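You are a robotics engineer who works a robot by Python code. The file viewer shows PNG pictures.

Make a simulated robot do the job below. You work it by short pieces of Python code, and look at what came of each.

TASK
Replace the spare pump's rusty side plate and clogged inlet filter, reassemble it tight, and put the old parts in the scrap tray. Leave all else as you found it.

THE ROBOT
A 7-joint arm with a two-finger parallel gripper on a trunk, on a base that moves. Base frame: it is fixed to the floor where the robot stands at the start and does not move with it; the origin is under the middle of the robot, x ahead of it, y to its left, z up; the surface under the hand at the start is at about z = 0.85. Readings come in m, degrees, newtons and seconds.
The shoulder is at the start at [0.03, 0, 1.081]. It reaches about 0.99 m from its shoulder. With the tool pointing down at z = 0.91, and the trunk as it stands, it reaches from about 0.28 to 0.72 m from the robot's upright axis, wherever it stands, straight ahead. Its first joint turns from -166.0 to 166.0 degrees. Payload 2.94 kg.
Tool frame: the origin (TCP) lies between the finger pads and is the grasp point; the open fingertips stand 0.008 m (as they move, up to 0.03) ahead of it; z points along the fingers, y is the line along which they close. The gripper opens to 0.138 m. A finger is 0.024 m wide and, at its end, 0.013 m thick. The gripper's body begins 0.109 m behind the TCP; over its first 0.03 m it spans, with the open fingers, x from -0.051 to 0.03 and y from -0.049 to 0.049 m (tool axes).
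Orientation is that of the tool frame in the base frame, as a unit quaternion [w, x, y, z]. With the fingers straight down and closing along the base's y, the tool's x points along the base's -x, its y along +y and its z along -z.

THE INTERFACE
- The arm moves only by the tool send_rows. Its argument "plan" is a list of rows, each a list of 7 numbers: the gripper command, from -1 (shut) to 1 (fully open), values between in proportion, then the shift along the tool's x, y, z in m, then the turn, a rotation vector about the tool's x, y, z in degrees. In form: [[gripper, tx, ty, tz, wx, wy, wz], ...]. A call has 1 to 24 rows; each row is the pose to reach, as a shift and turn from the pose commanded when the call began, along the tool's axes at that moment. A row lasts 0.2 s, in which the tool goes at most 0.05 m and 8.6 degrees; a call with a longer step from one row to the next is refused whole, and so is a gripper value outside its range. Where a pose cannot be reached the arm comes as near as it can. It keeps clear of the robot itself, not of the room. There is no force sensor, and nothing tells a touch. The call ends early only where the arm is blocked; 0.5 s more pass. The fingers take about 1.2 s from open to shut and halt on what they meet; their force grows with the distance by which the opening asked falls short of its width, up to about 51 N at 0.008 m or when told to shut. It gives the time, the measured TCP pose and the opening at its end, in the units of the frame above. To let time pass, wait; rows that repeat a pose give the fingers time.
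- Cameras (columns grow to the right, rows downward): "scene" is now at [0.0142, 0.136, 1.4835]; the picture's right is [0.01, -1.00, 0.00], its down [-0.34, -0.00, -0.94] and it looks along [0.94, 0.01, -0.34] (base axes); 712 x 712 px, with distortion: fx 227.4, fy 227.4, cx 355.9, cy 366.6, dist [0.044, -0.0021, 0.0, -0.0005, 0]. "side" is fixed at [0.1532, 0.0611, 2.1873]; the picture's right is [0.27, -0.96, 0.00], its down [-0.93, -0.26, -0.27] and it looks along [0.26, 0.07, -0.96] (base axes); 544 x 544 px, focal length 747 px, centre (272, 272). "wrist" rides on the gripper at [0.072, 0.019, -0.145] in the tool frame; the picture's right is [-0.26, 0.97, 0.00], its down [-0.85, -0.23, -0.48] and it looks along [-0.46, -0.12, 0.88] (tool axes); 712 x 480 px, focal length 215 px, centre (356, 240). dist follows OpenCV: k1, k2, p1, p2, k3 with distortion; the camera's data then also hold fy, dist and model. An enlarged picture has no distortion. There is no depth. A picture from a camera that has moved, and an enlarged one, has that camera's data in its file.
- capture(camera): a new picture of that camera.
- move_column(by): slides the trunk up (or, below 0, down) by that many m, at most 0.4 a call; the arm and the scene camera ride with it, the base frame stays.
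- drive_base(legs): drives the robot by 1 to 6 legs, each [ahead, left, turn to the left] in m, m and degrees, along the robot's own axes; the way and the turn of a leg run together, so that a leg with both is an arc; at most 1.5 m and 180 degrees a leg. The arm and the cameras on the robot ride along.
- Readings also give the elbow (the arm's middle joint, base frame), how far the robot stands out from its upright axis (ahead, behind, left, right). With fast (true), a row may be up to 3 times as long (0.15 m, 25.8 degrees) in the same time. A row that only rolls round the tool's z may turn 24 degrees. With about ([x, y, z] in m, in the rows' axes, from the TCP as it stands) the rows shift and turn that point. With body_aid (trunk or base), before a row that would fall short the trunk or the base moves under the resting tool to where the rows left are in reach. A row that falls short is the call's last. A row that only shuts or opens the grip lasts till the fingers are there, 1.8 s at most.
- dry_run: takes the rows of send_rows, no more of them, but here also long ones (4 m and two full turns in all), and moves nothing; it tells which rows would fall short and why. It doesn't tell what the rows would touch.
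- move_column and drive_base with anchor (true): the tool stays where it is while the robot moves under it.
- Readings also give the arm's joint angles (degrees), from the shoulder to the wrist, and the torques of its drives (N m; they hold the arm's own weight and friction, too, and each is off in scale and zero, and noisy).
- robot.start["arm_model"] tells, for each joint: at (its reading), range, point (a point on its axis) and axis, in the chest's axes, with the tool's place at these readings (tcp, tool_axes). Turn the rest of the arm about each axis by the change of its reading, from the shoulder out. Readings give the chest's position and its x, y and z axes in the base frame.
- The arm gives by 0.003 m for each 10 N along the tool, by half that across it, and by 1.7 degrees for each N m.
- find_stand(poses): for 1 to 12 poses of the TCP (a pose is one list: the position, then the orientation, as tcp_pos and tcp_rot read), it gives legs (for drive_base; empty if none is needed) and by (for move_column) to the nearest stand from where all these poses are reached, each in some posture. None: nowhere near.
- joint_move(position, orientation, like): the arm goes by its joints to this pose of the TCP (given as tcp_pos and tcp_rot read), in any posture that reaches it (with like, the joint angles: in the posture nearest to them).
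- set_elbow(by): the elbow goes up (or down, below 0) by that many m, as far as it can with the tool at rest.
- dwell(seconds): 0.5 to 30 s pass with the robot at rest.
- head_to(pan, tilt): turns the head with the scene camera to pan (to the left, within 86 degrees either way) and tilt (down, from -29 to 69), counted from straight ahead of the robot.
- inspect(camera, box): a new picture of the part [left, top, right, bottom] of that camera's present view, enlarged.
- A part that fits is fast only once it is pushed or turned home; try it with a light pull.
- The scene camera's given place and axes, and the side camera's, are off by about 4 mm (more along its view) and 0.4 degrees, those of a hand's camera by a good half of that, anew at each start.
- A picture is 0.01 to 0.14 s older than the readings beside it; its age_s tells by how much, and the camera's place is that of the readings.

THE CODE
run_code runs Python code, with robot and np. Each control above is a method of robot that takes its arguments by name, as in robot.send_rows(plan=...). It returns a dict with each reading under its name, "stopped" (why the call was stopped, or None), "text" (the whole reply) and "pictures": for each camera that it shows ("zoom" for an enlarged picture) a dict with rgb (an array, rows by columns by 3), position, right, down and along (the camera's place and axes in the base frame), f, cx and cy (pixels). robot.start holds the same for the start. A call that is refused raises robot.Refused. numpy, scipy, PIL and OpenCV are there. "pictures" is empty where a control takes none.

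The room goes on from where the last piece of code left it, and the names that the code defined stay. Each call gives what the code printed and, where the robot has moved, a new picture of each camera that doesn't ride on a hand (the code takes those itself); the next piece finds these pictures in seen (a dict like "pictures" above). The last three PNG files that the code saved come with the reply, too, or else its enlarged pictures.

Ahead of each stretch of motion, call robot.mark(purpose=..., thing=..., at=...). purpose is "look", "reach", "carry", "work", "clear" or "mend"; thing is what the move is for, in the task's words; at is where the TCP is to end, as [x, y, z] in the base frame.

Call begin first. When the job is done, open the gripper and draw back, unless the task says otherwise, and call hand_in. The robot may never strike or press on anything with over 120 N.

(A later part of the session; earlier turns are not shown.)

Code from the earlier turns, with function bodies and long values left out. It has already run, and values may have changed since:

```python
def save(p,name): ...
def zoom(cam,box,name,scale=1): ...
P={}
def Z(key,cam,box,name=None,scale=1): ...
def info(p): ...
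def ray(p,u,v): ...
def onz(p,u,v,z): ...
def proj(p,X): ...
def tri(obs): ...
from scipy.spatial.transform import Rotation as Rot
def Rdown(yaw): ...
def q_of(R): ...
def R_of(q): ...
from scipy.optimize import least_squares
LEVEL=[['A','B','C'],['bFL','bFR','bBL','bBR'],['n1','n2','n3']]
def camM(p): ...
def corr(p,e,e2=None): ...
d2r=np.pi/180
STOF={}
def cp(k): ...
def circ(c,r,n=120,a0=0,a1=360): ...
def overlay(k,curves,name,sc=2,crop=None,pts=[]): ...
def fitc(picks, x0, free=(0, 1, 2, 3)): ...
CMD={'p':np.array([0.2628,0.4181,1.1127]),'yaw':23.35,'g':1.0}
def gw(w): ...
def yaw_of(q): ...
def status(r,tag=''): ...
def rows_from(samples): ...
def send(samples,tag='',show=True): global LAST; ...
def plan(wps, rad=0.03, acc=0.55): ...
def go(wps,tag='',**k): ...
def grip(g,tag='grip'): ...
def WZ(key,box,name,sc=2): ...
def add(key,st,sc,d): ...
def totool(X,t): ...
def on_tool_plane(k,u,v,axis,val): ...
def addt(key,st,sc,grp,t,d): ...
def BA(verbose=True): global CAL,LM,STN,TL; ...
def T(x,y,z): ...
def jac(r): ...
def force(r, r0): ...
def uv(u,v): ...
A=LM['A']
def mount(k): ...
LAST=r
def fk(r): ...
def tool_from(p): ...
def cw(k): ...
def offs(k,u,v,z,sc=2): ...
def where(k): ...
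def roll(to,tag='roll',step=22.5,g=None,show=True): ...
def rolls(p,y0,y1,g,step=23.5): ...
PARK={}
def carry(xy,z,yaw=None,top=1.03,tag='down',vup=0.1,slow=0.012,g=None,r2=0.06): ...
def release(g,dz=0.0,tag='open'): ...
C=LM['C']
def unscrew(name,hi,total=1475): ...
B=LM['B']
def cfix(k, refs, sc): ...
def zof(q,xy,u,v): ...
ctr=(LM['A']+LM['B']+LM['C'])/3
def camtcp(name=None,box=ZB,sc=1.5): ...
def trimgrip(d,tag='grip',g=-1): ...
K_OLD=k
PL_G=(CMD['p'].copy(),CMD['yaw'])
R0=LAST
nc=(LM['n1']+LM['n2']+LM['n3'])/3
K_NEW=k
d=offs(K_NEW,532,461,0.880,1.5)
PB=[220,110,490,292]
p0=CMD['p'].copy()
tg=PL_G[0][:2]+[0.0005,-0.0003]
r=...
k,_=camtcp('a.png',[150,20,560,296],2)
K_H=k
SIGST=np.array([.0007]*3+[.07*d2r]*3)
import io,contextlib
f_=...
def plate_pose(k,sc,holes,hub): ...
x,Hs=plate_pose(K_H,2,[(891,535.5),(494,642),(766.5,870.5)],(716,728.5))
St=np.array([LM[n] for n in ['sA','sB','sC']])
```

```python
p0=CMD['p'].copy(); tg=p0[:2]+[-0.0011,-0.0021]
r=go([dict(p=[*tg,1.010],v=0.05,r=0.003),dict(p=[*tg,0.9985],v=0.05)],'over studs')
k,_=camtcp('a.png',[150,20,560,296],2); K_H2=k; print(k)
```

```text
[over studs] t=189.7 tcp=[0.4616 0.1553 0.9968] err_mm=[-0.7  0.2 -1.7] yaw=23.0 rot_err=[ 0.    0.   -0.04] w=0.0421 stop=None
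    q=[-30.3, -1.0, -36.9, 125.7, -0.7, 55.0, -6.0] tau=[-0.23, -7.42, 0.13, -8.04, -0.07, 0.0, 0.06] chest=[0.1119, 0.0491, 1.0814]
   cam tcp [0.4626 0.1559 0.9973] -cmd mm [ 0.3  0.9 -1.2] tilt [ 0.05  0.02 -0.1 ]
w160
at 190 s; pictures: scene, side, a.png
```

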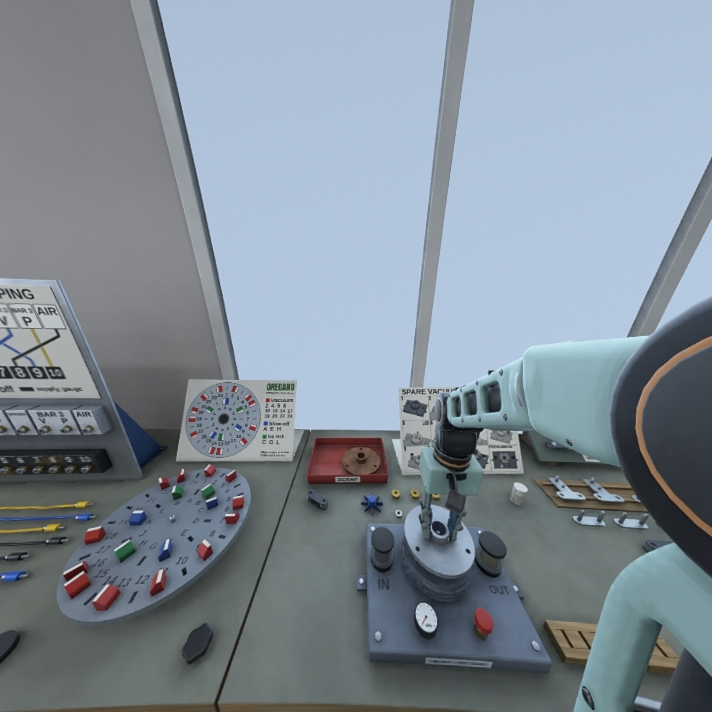

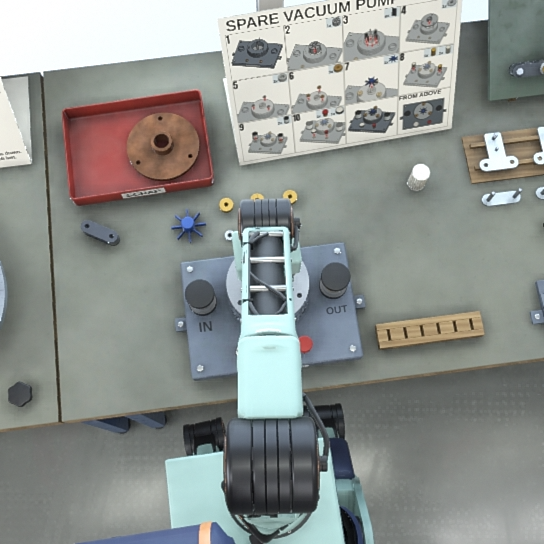

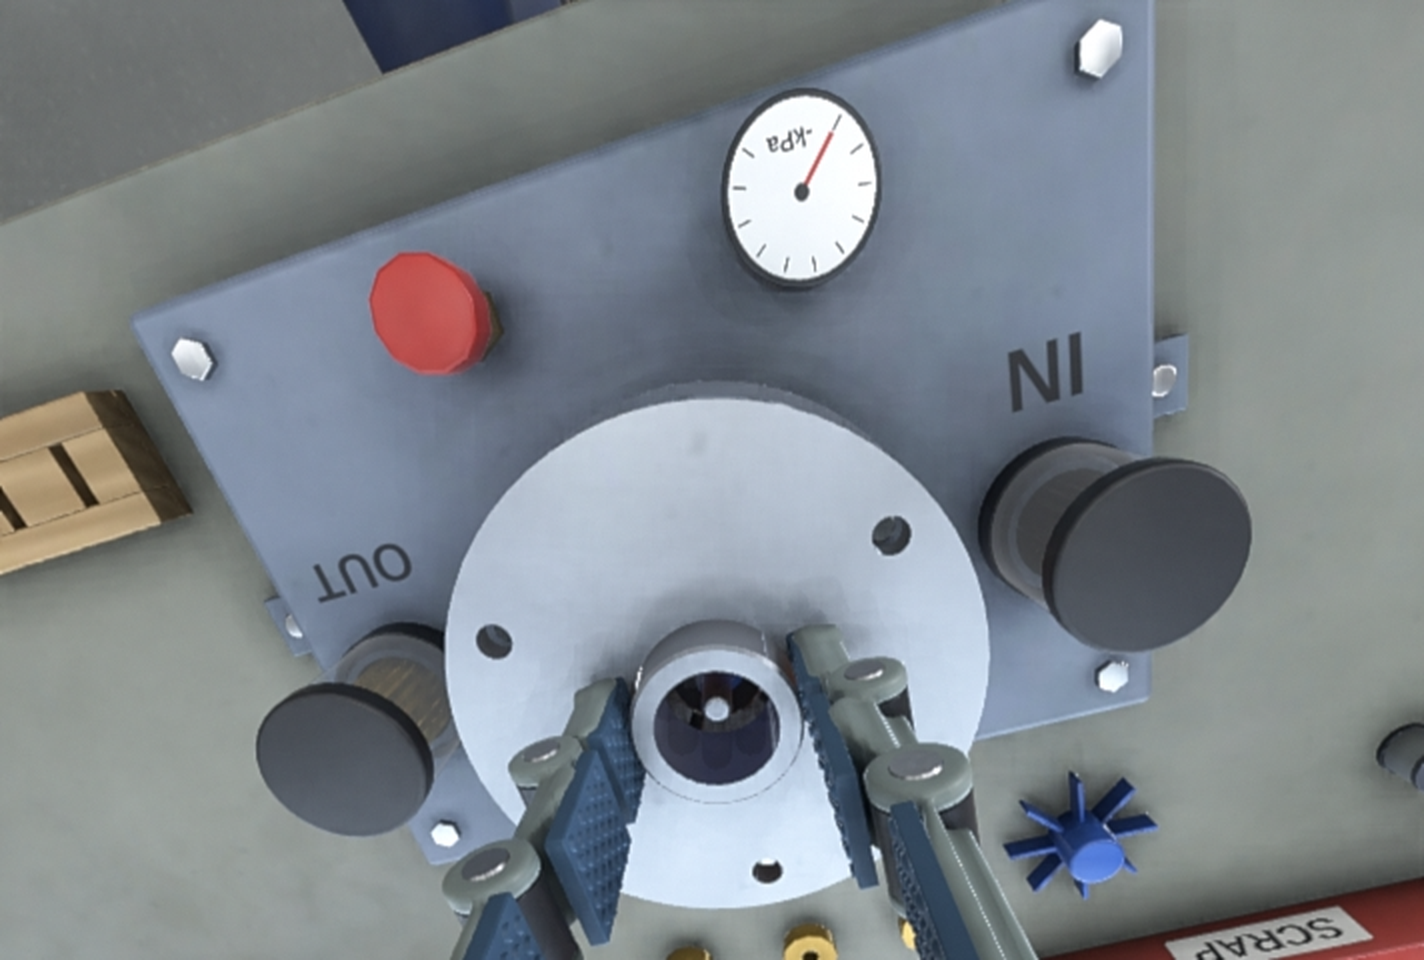

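```python
def pnp(k,sc,d,w=0.5):
    q0=corr(P[k],CAL[k[0]])
    X=np.array([LM[n] for n in d]); U=np.array(list(d.values()))/sc
    def f(e): return np.concatenate([e,(proj(corr(q0,e*SIGST),X)-U).ravel()/w])
    s=least_squares(f,np.zeros(6)); STN[k]=s.x*SIGST; STOF[k]=k; print('   pnp',(STN[k][:3]*1e3).round(1),'res',np.abs(s.fun[6:]*w).max().round(2))
pnp(K_H2,2,dict(G=(802,192),bFL=(1101.5,47),bFR=(191.5,358.5),bBL=(1114,678),bBR=(444.5,834),S=(716.5,709)))
x,Hs=plate_pose(K_H2,2,[(891,535.5),(494,642),(766.5,870.5)],(716,728.5))
e=(St-Hs[:3]); print('stud - hole mm',(e*1e3).round(1).tolist())
e=e.mean(0)
if np.hypot(*e[:2])<0.0012:
    robot.mark(purpose='work',thing='new side plate',at=[ctr[0],ctr[1],0.97])
    R0=LAST; tg=CMD['p'][:2]+e[:2]*0.8
    r=go([dict(p=[*tg,0.9965],v=0.02,r=0.001),dict(p=[*tg,0.988],v=0.025)],'onto studs'); F=force(r,R0)
    if F[2]>-7:
        r=go([dict(p=[*tg,0.9695],v=0.035)],'seat'); F=force(r,R0)
    k,_=camtcp('a.png',PB,1.5); print(k)
    Z('c28','scene',[395,500,485,590],'c.png',1.2)
```

```text
pnp [0.  0.  0.4] res 0.59
plate [0.4629 0.156  0.9654] [-0.05 -0.13 -0.16] [-0.6 -0.2  0.1 -1.   0.4 -0.2  0.1  1.2 -0.2 -0.4]
stud - hole mm [[0.6, 0.2, -11.7], [0.6, 0.2, -11.9], [0.5, 0.5, -12.0]]
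[onto studs] t=190.6 tcp=[0.463  0.156  0.9865] err_mm=[ 0.3  0.7 -1.5] yaw=23.0 rot_err=[ 0.    0.   -0.04] w=0.0421 stop=None
    q=[-30.0, 0.3, -37.0, 126.5, 0.2, 53.2, -6.9] tau=[-0.28, -7.91, -0.14, -7.8, -0.05, -0.05, 0.04] chest=[0.1119, 0.0491, 1.0814]
    F [-0.5 -0.6  0. ] M [ 0.19 -0.15  0.02]
[seat] t=191.7 tcp=[0.4623 0.1552 0.9694] err_mm=[-0.4 -0.1 -0.1] yaw=23.0 rot_err=[ 0.02 -0.11 -0.04] w=0.0421 stop=None
    q=[-29.4, 2.4, -37.1, 128.0, 1.8, 50.1, -8.5] tau=[-0.31, -8.07, -0.32, -7.44, -0.07, -0.11, 0.06] chest=[0.1118, 0.049, 1.0814]
    F [-0.9 -0.9 -0.5] M [ 0.27 -0.3  -0.  ]
   cam tcp [0.464  0.1556 0.9696] -cmd mm [1.2 0.4 0.1] tilt [-0.01 -0.02  0.  ]
w161
at 192 s; pictures: scene, side, a.png, c.png
```

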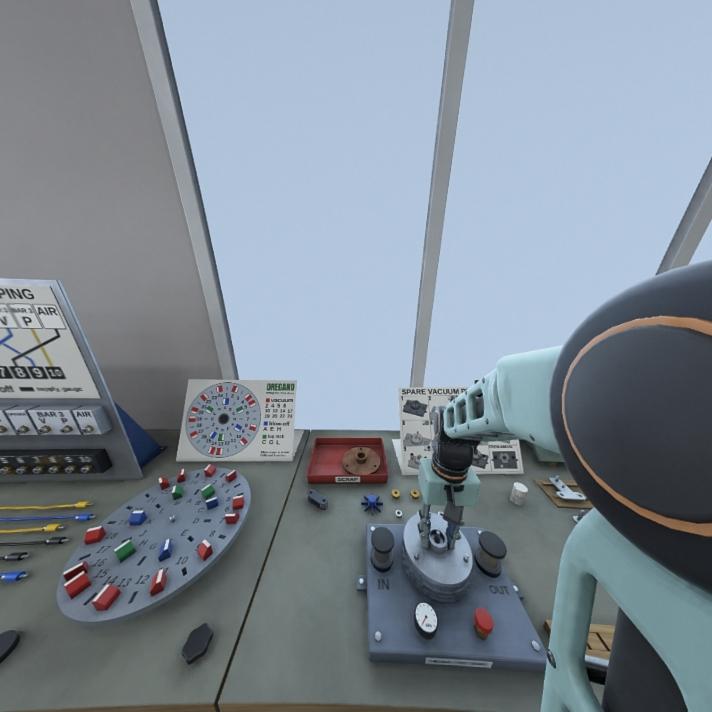

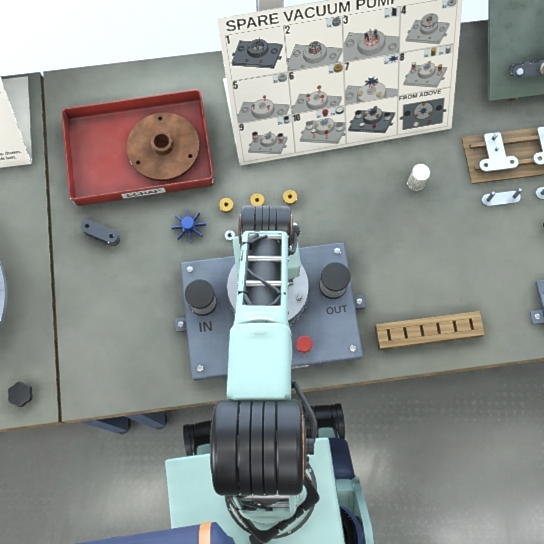

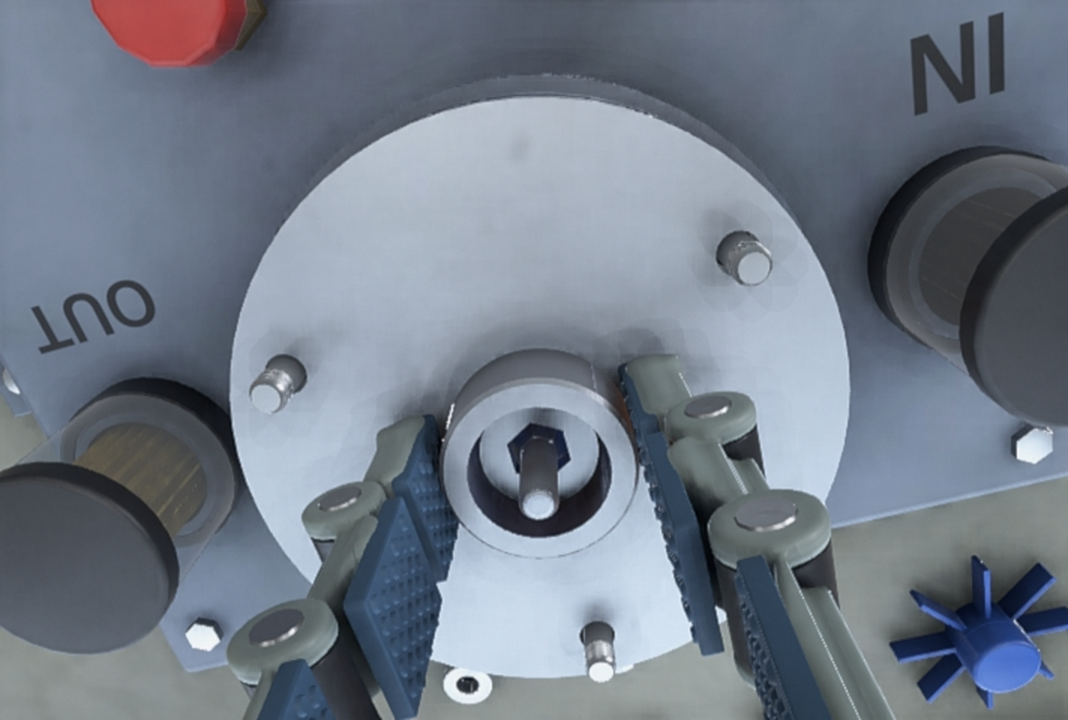

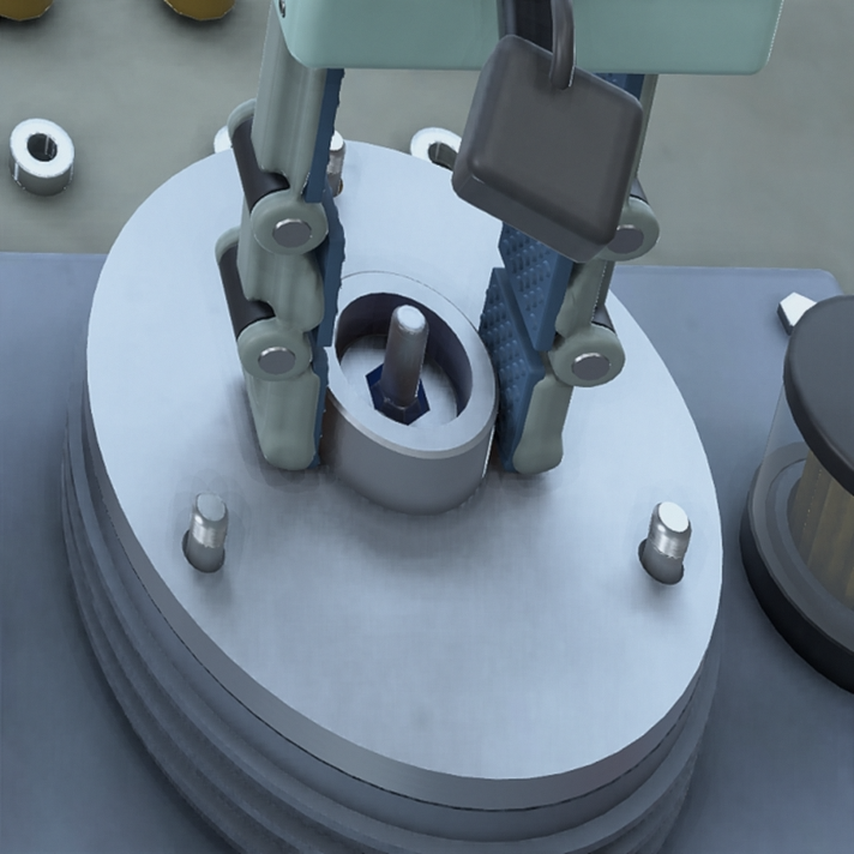

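```python
p0=CMD['p'].copy()
r=go([dict(p=p0+[0,0,-0.005],v=0.02)],'press'); force(r,R0); k,_=camtcp()
Z('c29','scene',[395,500,485,590],None)
robot.mark(purpose='clear',thing='new side plate',at=[ctr[0],ctr[1],1.02])
r=release(gw(0.055),0.0058)
k,_=camtcp('b.png',PB,1)
robot.mark(purpose='reach',thing='spacer',at=PARK['sA'][0].tolist())
r=carry(PARK['sA'][0][:2],0.8830,top=1.012,tag='at spacer',slow=0.015,r2=0.035,g=gw(0.032))
k,_=camtcp('a.png'); print(k)
Z('c30','scene',[395,500,485,590],'c.png',1)
```

```text
[press] t=192.3 tcp=[0.4623 0.1552 0.9692] err_mm=[-0.4 -0.1  4.7] yaw=23.0 rot_err=[ 0.18 -0.31  0.07] w=0.0421 stop=None
    q=[-29.3, 2.5, -37.1, 128.0, 2.0, 49.8, -8.8] tau=[0.14, -3.68, -0.29, -3.39, 0.11, -0.19, -0.2] chest=[0.1098, 0.0503, 1.0819]
    F [  0.5  -1.2 -16.3] M [0.67 0.02 0.24]
   cam tcp [0.4624 0.1558 0.9704] -cmd mm [-0.3  0.5  5.9] tilt [ 0.08 -0.18  0.05]
[open] t=193.0 tcp=[0.4612 0.1553 0.9702] err_mm=[-1.5  0.  -0.1] yaw=23.0 rot_err=[-0.02  0.11 -0.16] w=0.0553 stop=None
    q=[-29.3, 2.4, -37.0, 127.8, 1.8, 50.5, -8.6] tau=[-0.13, -6.11, -0.27, -6.86, 0.08, 0.06, -0.05] chest=[0.1102, 0.0504, 1.0816]
   cam tcp [0.4628 0.1548 0.9711] -cmd mm [ 0.1 -0.5  0.8] tilt [-0.1   0.28  0.02]
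[at spacer] t=195.5 tcp=[0.559  0.2571 0.8823] err_mm=[ 0.1 -0.3 -0.7] yaw=23.0 rot_err=[ 0.    0.   -0.04] w=0.0319 stop=None
    q=[-27.0, 31.2, -31.5, 108.7, 22.0, 46.2, -16.0] tau=[0.24, -13.21, -2.49, -6.06, 0.08, 0.1, -0.04] chest=[0.1102, 0.0504, 1.0816]
   cam tcp [0.5593 0.2583 0.883 ] -cmd mm [ 0.4  0.8 -0. ] tilt [-0.02  0.11 -0.02]
w164
at 195 s; pictures: scene, side, b.png, a.png, c.png
```

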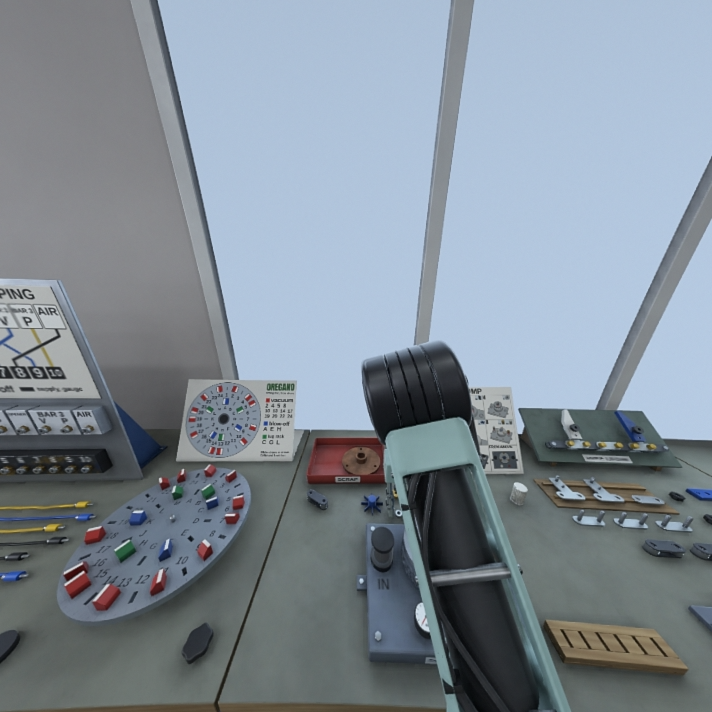

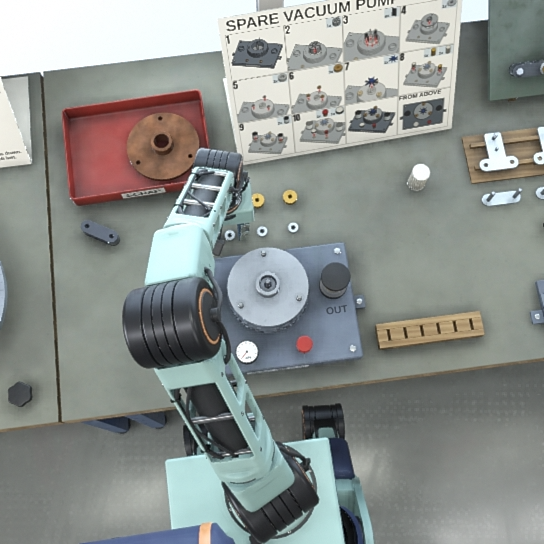

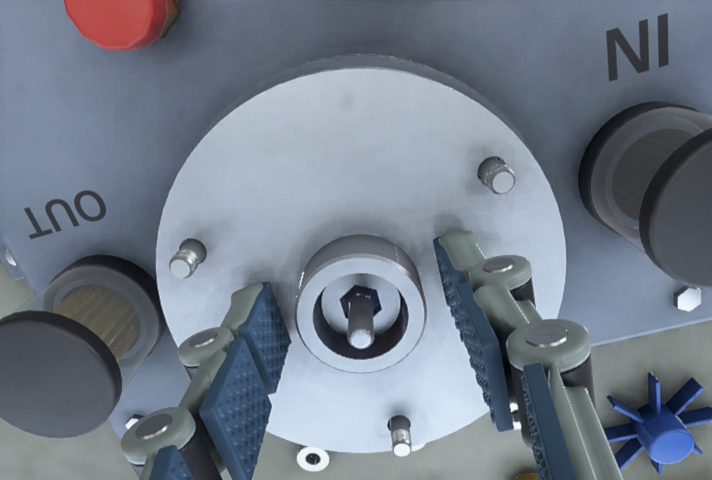

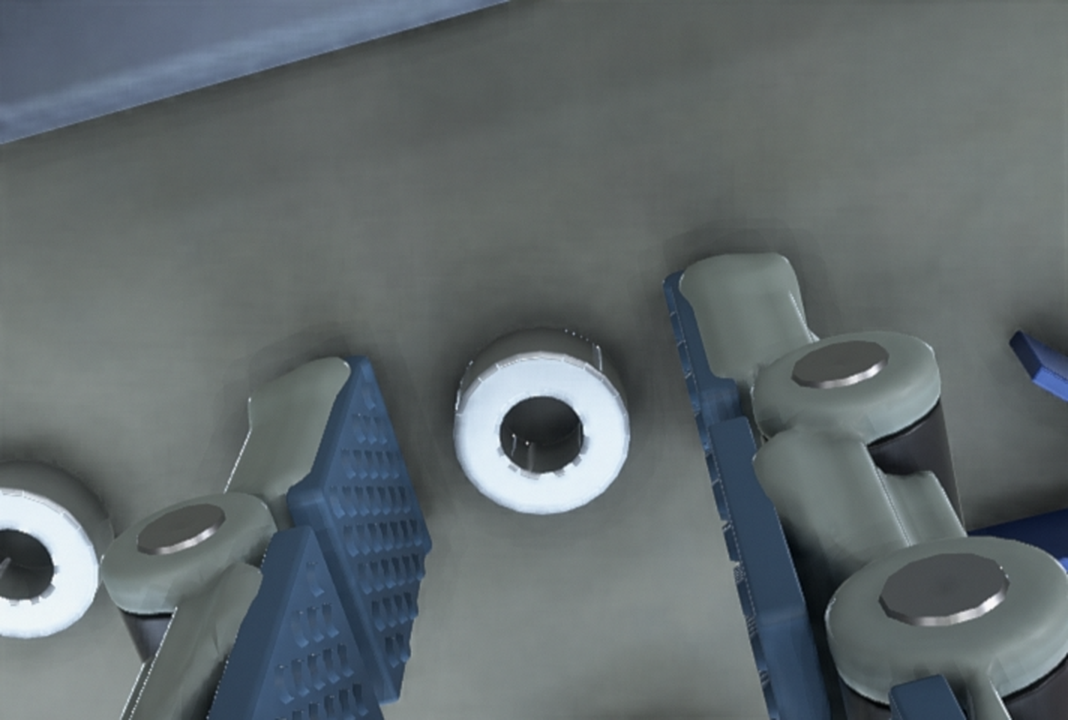

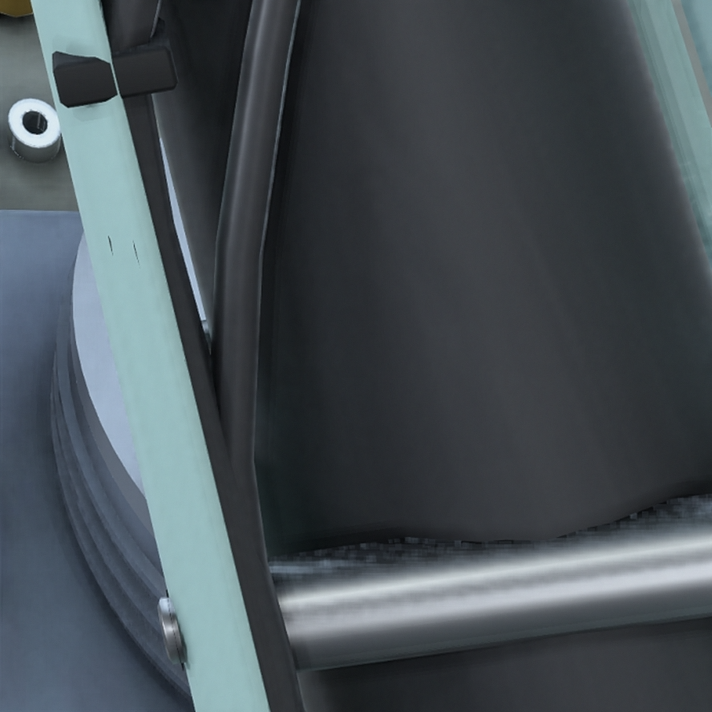

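```python
HB=[150,20,560,296]
def inhand(k,u,v,depth,sc):
    q=cw(k); t=tool_from(P[k]); o,d=ray(q,u/sc,v/sc); o=totool(o,t); d=R_of(t[1]).inv().apply(d); X=o+d*(depth-o[2])/d[2]; print('   in hand mm',(X*1e3).round(1)); return X
def truetool(k):
    # tool pose with the picture's pose noise removed by pnp
    q=cp(k); q0=cw(k); t=tool_from(P[k]); M=camM(q)@camM(q0).T
    return q['position']+M@(t[0]-q0['position']), Rot.from_matrix(M)*R_of(t[1])
def miss(k,Xt,target):
    p,R=truetool(k); W=p+R.apply(Xt); e=np.array(target)-W; print('   tool',p.round(4),'-cmd',((p-CMD['p'])*1e3).round(1),'target - part mm',(e*1e3).round(1)); return e
r=grip(-1); k,_=camtcp('b.png',sc=1); KI=k
robot.mark(purpose='carry',thing='spacer',at=[A[0],A[1],0.97])
r=carry(LM['sA'][:2]+[0.0002,0.0002],0.991,yaw=-7,top=1.015,tag='over stud',slow=0.006,r2=0.015)
k,_=camtcp('a.png',HB,2); K_H=k; print(KI,k)
```

```text
[grip] t=196.2 tcp=[0.559  0.2571 0.8822] err_mm=[ 0.1 -0.3 -0.8] yaw=23.0 rot_err=[ 0.11  0.02 -0.04] w=0.0187 stop=None
    q=[-27.0, 31.2, -31.5, 108.7, 22.0, 46.2, -16.0] tau=[-0.25, -13.67, -2.81, -5.86, 0.01, 0.0, 0.02] chest=[0.1102, 0.0504, 1.0816]
   cam tcp [0.5593 0.2583 0.8828] -cmd mm [ 0.4  0.8 -0.2] tilt [-0.01  0.12 -0.02]
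[over stud] t=198.6 tcp=[0.4164 0.1917 0.9903] err_mm=[-1.1  0.2 -0.7] yaw=-7.0 rot_err=[0.01 0.11 0.  ] w=0.0187 stop=None
    q=[-43.2, -6.1, -39.2, 131.0, -4.8, 53.8, 37.2] tau=[-0.19, -4.37, 0.31, -6.7, 0.08, 0.02, -0.04] chest=[0.1118, 0.0496, 1.0801]
   cam tcp [0.4181 0.1919 0.9897] -cmd mm [ 0.6  0.4 -1.3] tilt [0.09 0.1  0.08]
w165 w166
at 199 s; pictures: scene, side, b.png, a.png
```

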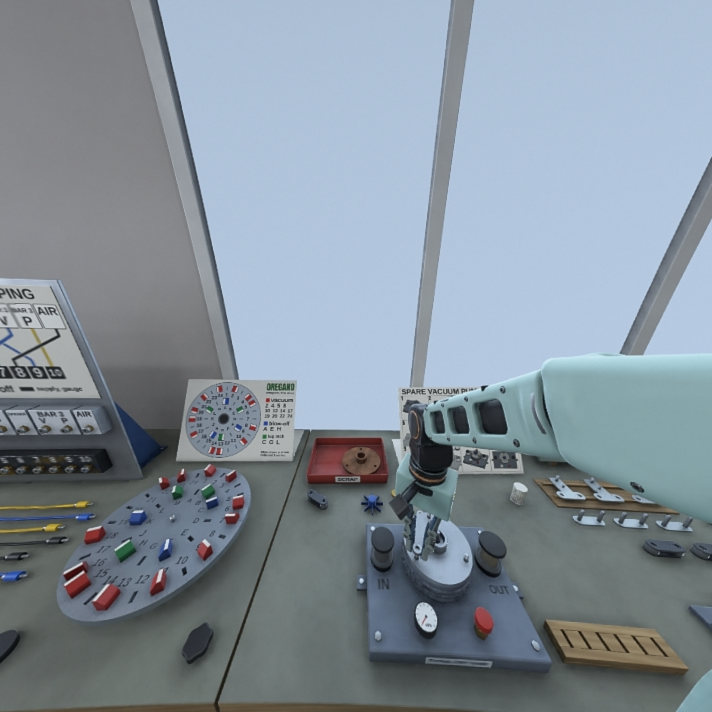

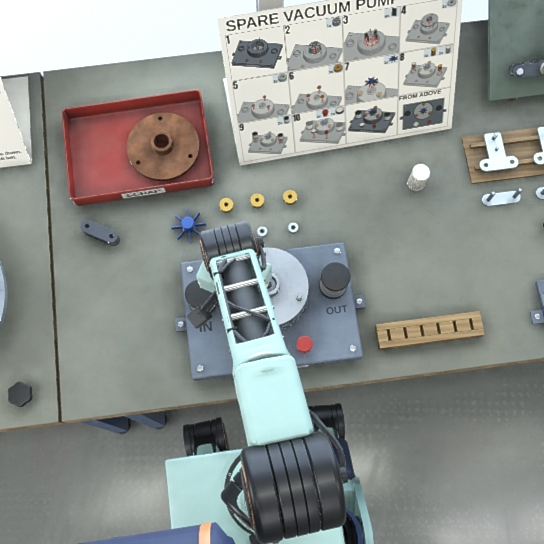

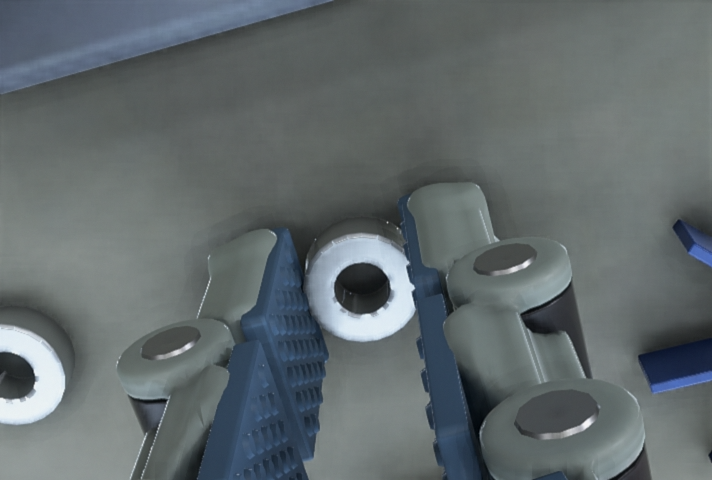

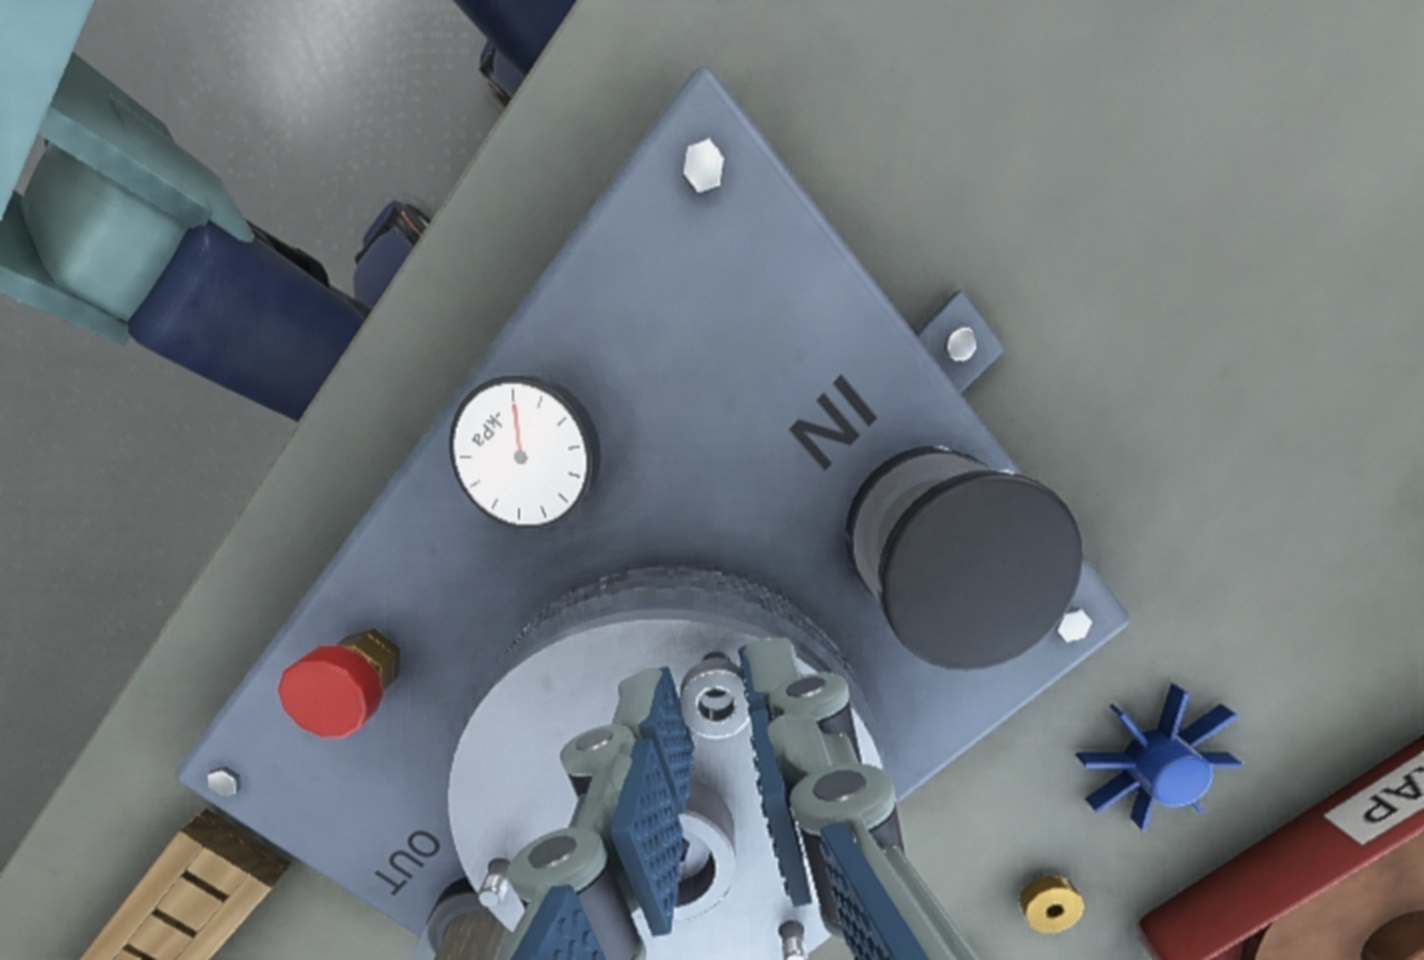

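```python
def slide_on(e,z_mid,z_seat,lim=6,v=0.035):
    R0=LAST; tg=CMD['p'][:2]+e[:2]*0.9; z0=CMD['p'][2]
    r=go([dict(p=[*tg,z0-0.002],v=0.02,r=0.001),dict(p=[*tg,z_mid],v=0.025)],'start'); F=force(r,R0)
    if F[2]<-lim: print('RESISTS'); return False
    r=go([dict(p=[*tg,z_seat],v=v)],'seat'); F=force(r,R0); return True
pnp(K_H,2,dict(G=(520.5,457),bFL=(703.5,164.5),bFR=(221.5,782),bBL=(1075.5,626),sB=(490,899),tL=(962.5,344)))
Xt=inhand(KI,362.5,288.5,0.0237,1); e=miss(K_H,Xt+[0,0,0.008],LM['sA'])
assert np.hypot(*e[:2])<0.003
robot.mark(purpose='work',thing='spacer',at=[A[0],A[1],0.97])
ok=slide_on(e,0.9815,0.9692)
k,_=camtcp('a.png',sc=1)
```

```text
pnp [-0.6  0.1 -0.2] res 0.69
   in hand mm [ 0.8  0.2 23.7]
   tool [0.4178 0.1912 0.99  ] -cmd [ 0.3 -0.3 -1. ] target - part mm [ 0.3 -0.2 -4.7]
[start] t=199.4 tcp=[0.4177 0.1913 0.9803] err_mm=[-0.1 -0.1 -1.2] yaw=-7.0 rot_err=[0.01 0.11 0.  ] w=0.0187 stop=None
    q=[-43.0, -4.8, -39.6, 131.9, -3.8, 51.8, 36.1] tau=[-0.32, -4.29, 0.4, -6.95, 0.1, 0.08, 0.09] chest=[0.1117, 0.0496, 1.0801]
    F [-0.1  0.4  0.8] M [-0.19 -0.01 -0.12]
[seat] t=200.1 tcp=[0.4162 0.1915 0.9703] err_mm=[-1.6  0.1  1.1] yaw=-7.0 rot_err=[0.01 0.11 0.  ] w=0.0187 stop=None
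    q=[-42.8, -3.2, -39.9, 132.7, -2.7, 49.9, 34.9] tau=[0.28, -4.83, -0.05, -5.43, 0.13, -0.05, -0.05] chest=[0.1115, 0.0496, 1.0802]
    F [-0.9 -1.5 -2.4] M [ 0.46 -0.23  0.  ]
   cam tcp [0.4184 0.1916 0.9705] -cmd mm [0.7 0.2 1.3] tilt [0.01 0.17 0.05]
at 200 s; pictures: scene, side, a.png
```

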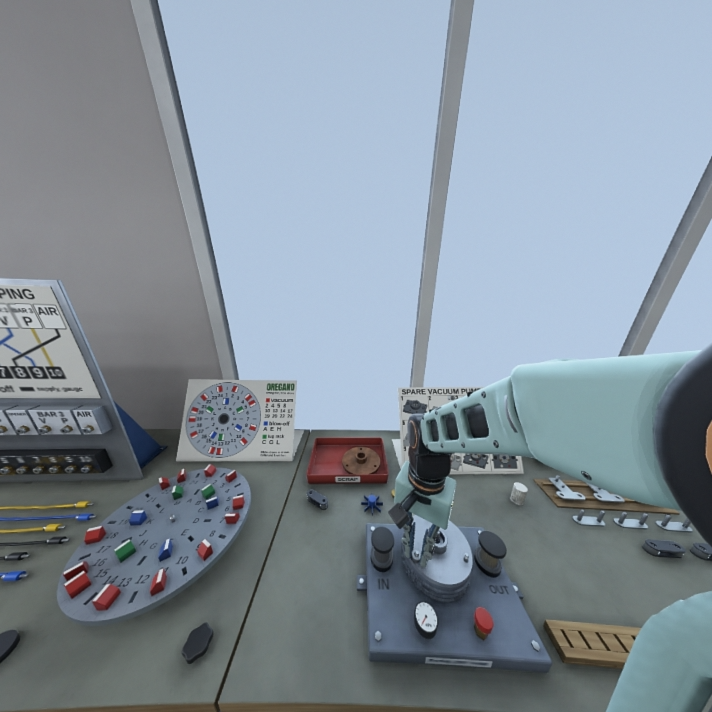

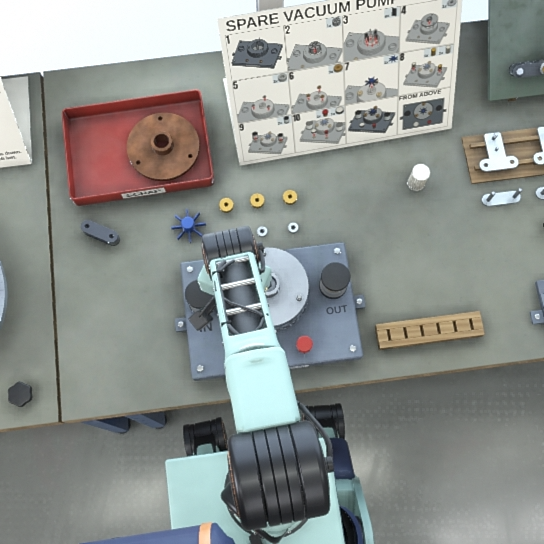

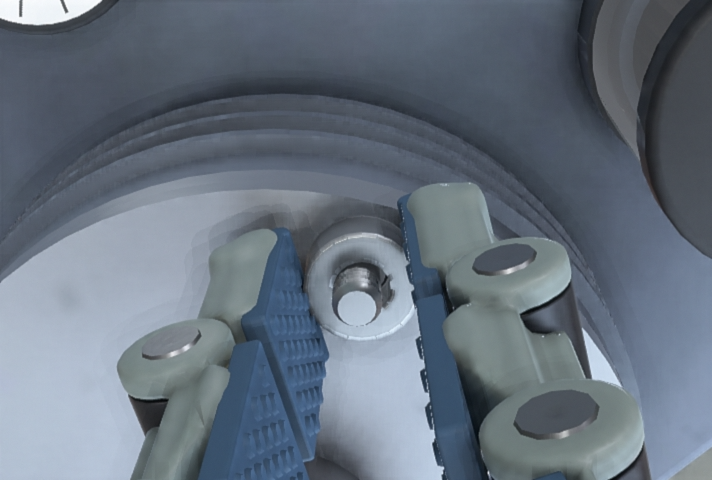

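```python
robot.mark(purpose='clear',thing='spacer',at=[A[0],A[1],1.01])
r=release(gw(0.032),0.0015)
robot.mark(purpose='reach',thing='spacer',at=PARK['sC'][0].tolist())
r=carry(PARK['sC'][0][:2]+[0,-0.0007],0.8832,yaw=23,top=1.018,tag='at spacer',slow=0.015,r2=0.03)
r=grip(-1); k,_=camtcp('b.png',sc=1); KI=k
assert 0.017<r['grip_width']<0.021
robot.mark(purpose='carry',thing='spacer',at=[C[0],C[1],0.97])
r=carry(LM['sC'][:2]+[0.0002,0.0],0.991,top=1.004,tag='over stud',slow=0.004,r2=0.009)
k,_=camtcp('a.png',HB,2); K_H=k; print(KI,k)
```

```text
[open] t=200.7 tcp=[0.4161 0.1915 0.9701] err_mm=[-1.7  0.1 -0.6] yaw=-7.0 rot_err=[0.01 0.11 0.  ] w=0.0322 stop=None
    q=[-42.8, -3.3, -39.9, 132.7, -2.7, 49.9, 34.9] tau=[-0.22, -5.31, 0.24, -6.27, -0.01, -0.05, 0.08] chest=[0.1117, 0.0496, 1.0801]
[at spacer] t=203.3 tcp=[0.582  0.2003 0.8809] err_mm=[-0.2 -1.2 -2.3] yaw=23.0 rot_err=[ 0.22  0.05 -0.27] w=0.0322 stop=None
    q=[-21.9, 32.4, -35.0, 108.5, 24.9, 47.0, -25.7] tau=[-0.14, -13.95, -3.31, -5.72, 0.06, -0.08, 0.01] chest=[0.1118, 0.0497, 1.0804]
[grip] t=204.3 tcp=[0.582  0.2005 0.8823] err_mm=[-0.2 -1.  -0.9] yaw=23.0 rot_err=[ 0.22  0.05 -0.27] w=0.0191 stop=None
    q=[-21.9, 32.3, -35.0, 108.5, 24.9, 47.1, -25.7] tau=[-0.2, -13.36, -3.14, -5.32, 0.01, 0.02, 0.01] chest=[0.1117, 0.0496, 1.0804]
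   cam tcp [0.5819 0.2004 0.8821] -cmd mm [-0.3 -1.  -1.1] tilt [ 0.16  0.09 -0.34]
[over stud] t=206.2 tcp=[0.5151 0.1779 0.9919] err_mm=[-2.  -1.   0.9] yaw=23.0 rot_err=[ 0.22  0.05 -0.4 ] w=0.0191 stop=None
    q=[-33.1, 11.2, -43.2, 115.8, 9.2, 56.5, -14.2] tau=[0.07, -8.48, -1.17, -6.65, 0.19, -0.11, -0.07] chest=[0.1122, 0.049, 1.0815]
   cam tcp [0.517  0.1778 0.992 ] -cmd mm [-0.1 -1.1  1. ] tilt [ 0.02  0.16 -0.27]
w168 w169
at 206 s; pictures: scene, side, b.png, a.png
```

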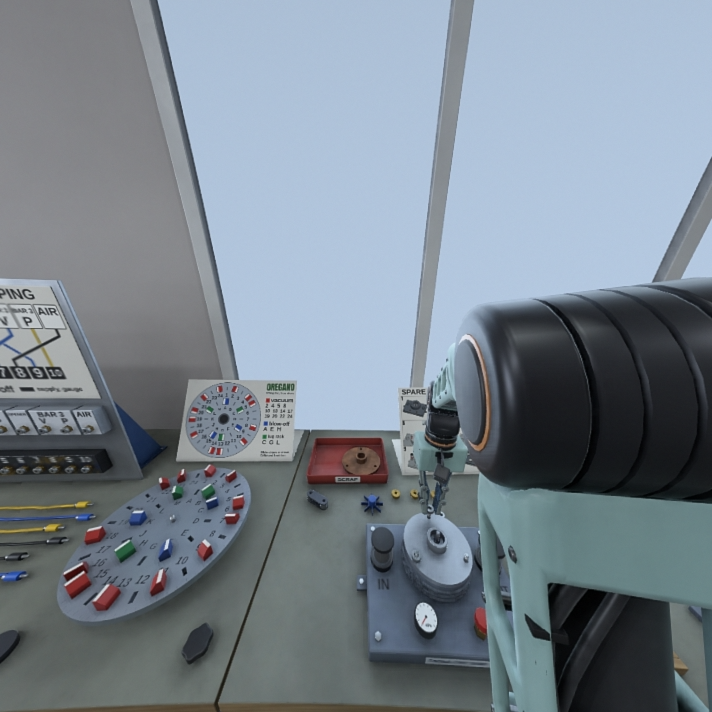

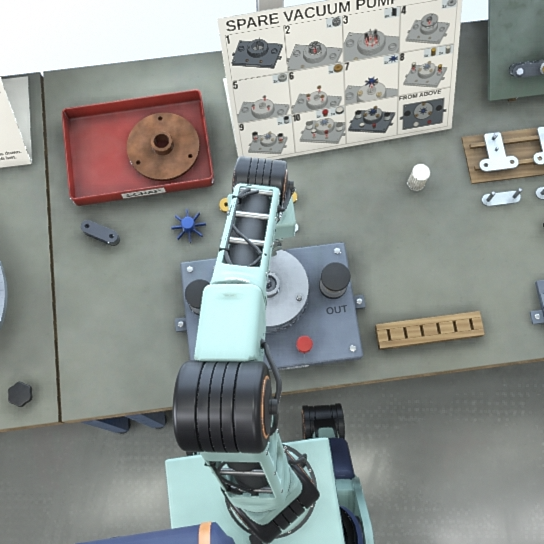

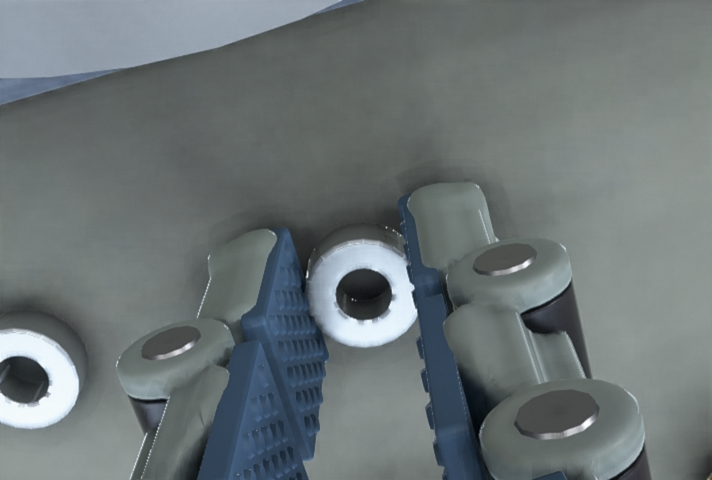

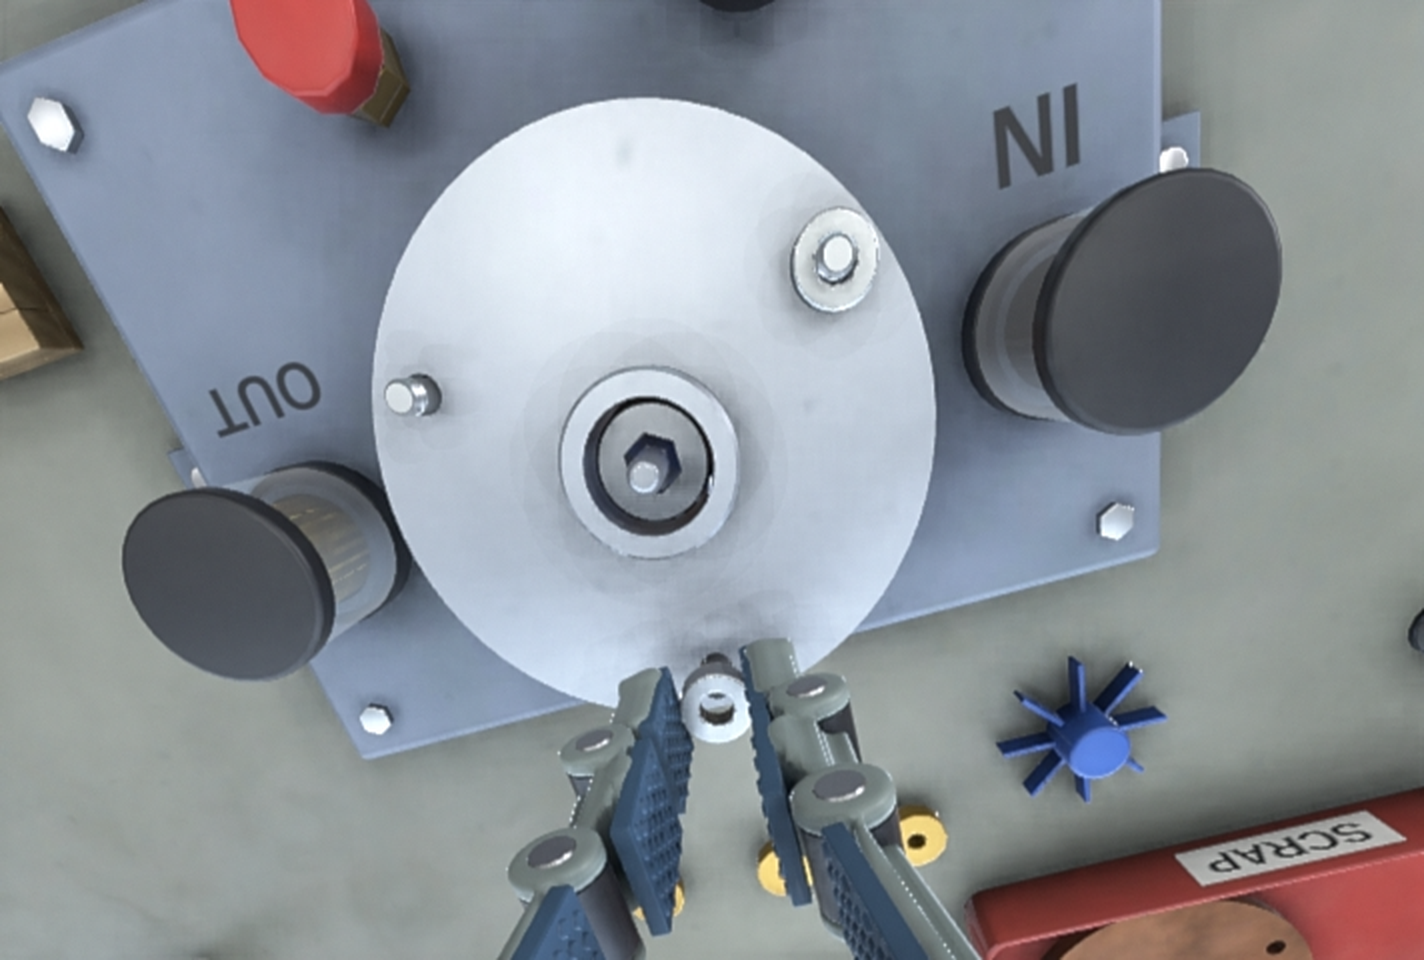

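```python
pnp(K_H,2,dict(sA=(838,253),sB=(399,396),S=(645,476),bFR=(51,123.5),bBL=(1118,521),bBR=(375,720)))
Xt=inhand(KI,363.5,294.5,0.0233,1); e=miss(K_H,Xt+[0,0,0.008],LM['sC'])
assert np.hypot(*e[:2])<0.003
robot.mark(purpose='work',thing='spacer',at=[C[0],C[1],0.97])
ok=slide_on(e,0.9805,0.9688)
k,_=camtcp('c.png',sc=1)
assert ok and LAST['tcp_pos'][2]<0.9725
robot.mark(purpose='clear',thing='spacer',at=[C[0],C[1],1.0])
r=release(gw(0.032),0.0012)
robot.mark(purpose='reach',thing='spacer',at=PARK['sB'][0].tolist())
r=carry(PARK['sB'][0][:2],0.8832,yaw=23,top=1.0,tag='at spacer',slow=0.015,r2=0.03)
r=grip(-1); k,_=camtcp('b.png',sc=1); KI=k
assert 0.017<r['grip_width']<0.021
robot.mark(purpose='carry',thing='spacer',at=[B[0],B[1],0.97])
r=carry(LM['sB'][:2]+[0.0002,0.0],0.991,yaw=45,top=1.012,tag='over stud',slow=0.005,r2=0.014)
k,_=camtcp('a.png',HB,2); K_H=k; print(KI,k)
```

```text
pnp [ 0.8  0.  -0.1] res 0.96
   in hand mm [-0.1  0.1 23.3]
   tool [0.5168 0.1785 0.992 ] -cmd [-0.4 -0.4  1. ] target - part mm [ 0.2  0.2 -7.2]
[start] t=207.2 tcp=[0.516  0.1777 0.9792] err_mm=[-1.3 -1.4 -1.3] yaw=23.0 rot_err=[ 0.2   0.16 -0.4 ] w=0.0191 stop=None
    q=[-32.2, 12.7, -42.7, 116.5, 10.6, 54.9, -15.3] tau=[0.3, -8.95, -1.33, -7.7, 0.25, -0.34, -0.02] chest=[0.1122, 0.0491, 1.0814]
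    F [1.2 0.2 1.8] M [-0.    0.09 -0.05]
[seat] t=207.8 tcp=[0.5163 0.1769 0.97  ] err_mm=[-1.  -2.2  1.2] yaw=23.0 rot_err=[ 0.2   0.16 -0.4 ] w=0.0191 stop=None
    q=[-31.8, 13.4, -42.3, 117.5, 11.4, 53.0, -16.1] tau=[0.16, -8.56, -1.52, -7.07, 0.19, -0.07, -0.02] chest=[0.1123, 0.0492, 1.0815]
    F [ 0.4 -0.2  1.1] M [ 0.    0.11 -0.05]
   cam tcp [0.5169 0.1792 0.9702] -cmd mm [-0.4  0.2  1.4] tilt [ 0.15 -0.03 -0.29]
[open] t=208.5 tcp=[0.5165 0.1769 0.9699] err_mm=[-0.8 -2.2 -0.1] yaw=23.0 rot_err=[ 0.09  0.14 -0.4 ] w=0.0318 stop=None
    q=[-31.7, 13.5, -42.3, 117.4, 11.5, 53.1, -16.1] tau=[-0.34, -9.09, -1.64, -6.67, 0.01, 0.01, 0.01] chest=[0.1123, 0.0491, 1.0815]
[at spacer] t=210.6 tcp=[0.6068 0.1466 0.8832] err_mm=[ 1.3 -0.3  0. ] yaw=23.0 rot_err=[ 0.09  0.14 -0.4 ] w=0.0318 stop=None
    q=[-15.3, 33.8, -36.3, 106.3, 26.2, 48.6, -33.6] tau=[-0.24, -14.43, -3.56, -5.6, 0.03, -0.11, -0.02] chest=[0.1123, 0.0491, 1.0814]
[grip] t=211.6 tcp=[0.6069 0.1466 0.8832] err_mm=[ 1.4 -0.3  0. ] yaw=23.0 rot_err=[ 0.09  0.14 -0.4 ] w=0.019 stop=None
    q=[-15.3, 33.8, -36.3, 106.3, 26.2, 48.5, -33.6] tau=[-0.1, -13.98, -3.47, -5.63, 0.03, 0.03, 0.04] chest=[0.1123, 0.0491, 1.0814]
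   cam tcp [0.6063 0.1463 0.8854] -cmd mm [ 0.8 -0.6  2.2] tilt [ 0.07  0.16 -0.28]
[over stud] t=213.9 tcp=[0.4555 0.0983 0.9911] err_mm=[-0.9 -0.3  0.1] yaw=45.0 rot_err=[-0.24  0.27  0.18] w=0.019 stop=None
    q=[-27.0, -3.7, -42.0, 128.9, -3.2, 54.1, -34.9] tau=[-0.16, -4.93, 0.14, -6.62, 0.1, -0.08, -0.07] chest=[0.1123, 0.0491, 1.0816]
   cam tcp [0.4559 0.0991 0.9927] -cmd mm [-0.5  0.5  1.7] tilt [-0.14  0.19  0.1 ]
w171 w172
at 214 s; pictures: scene, side, c.png, b.png, a.png
```

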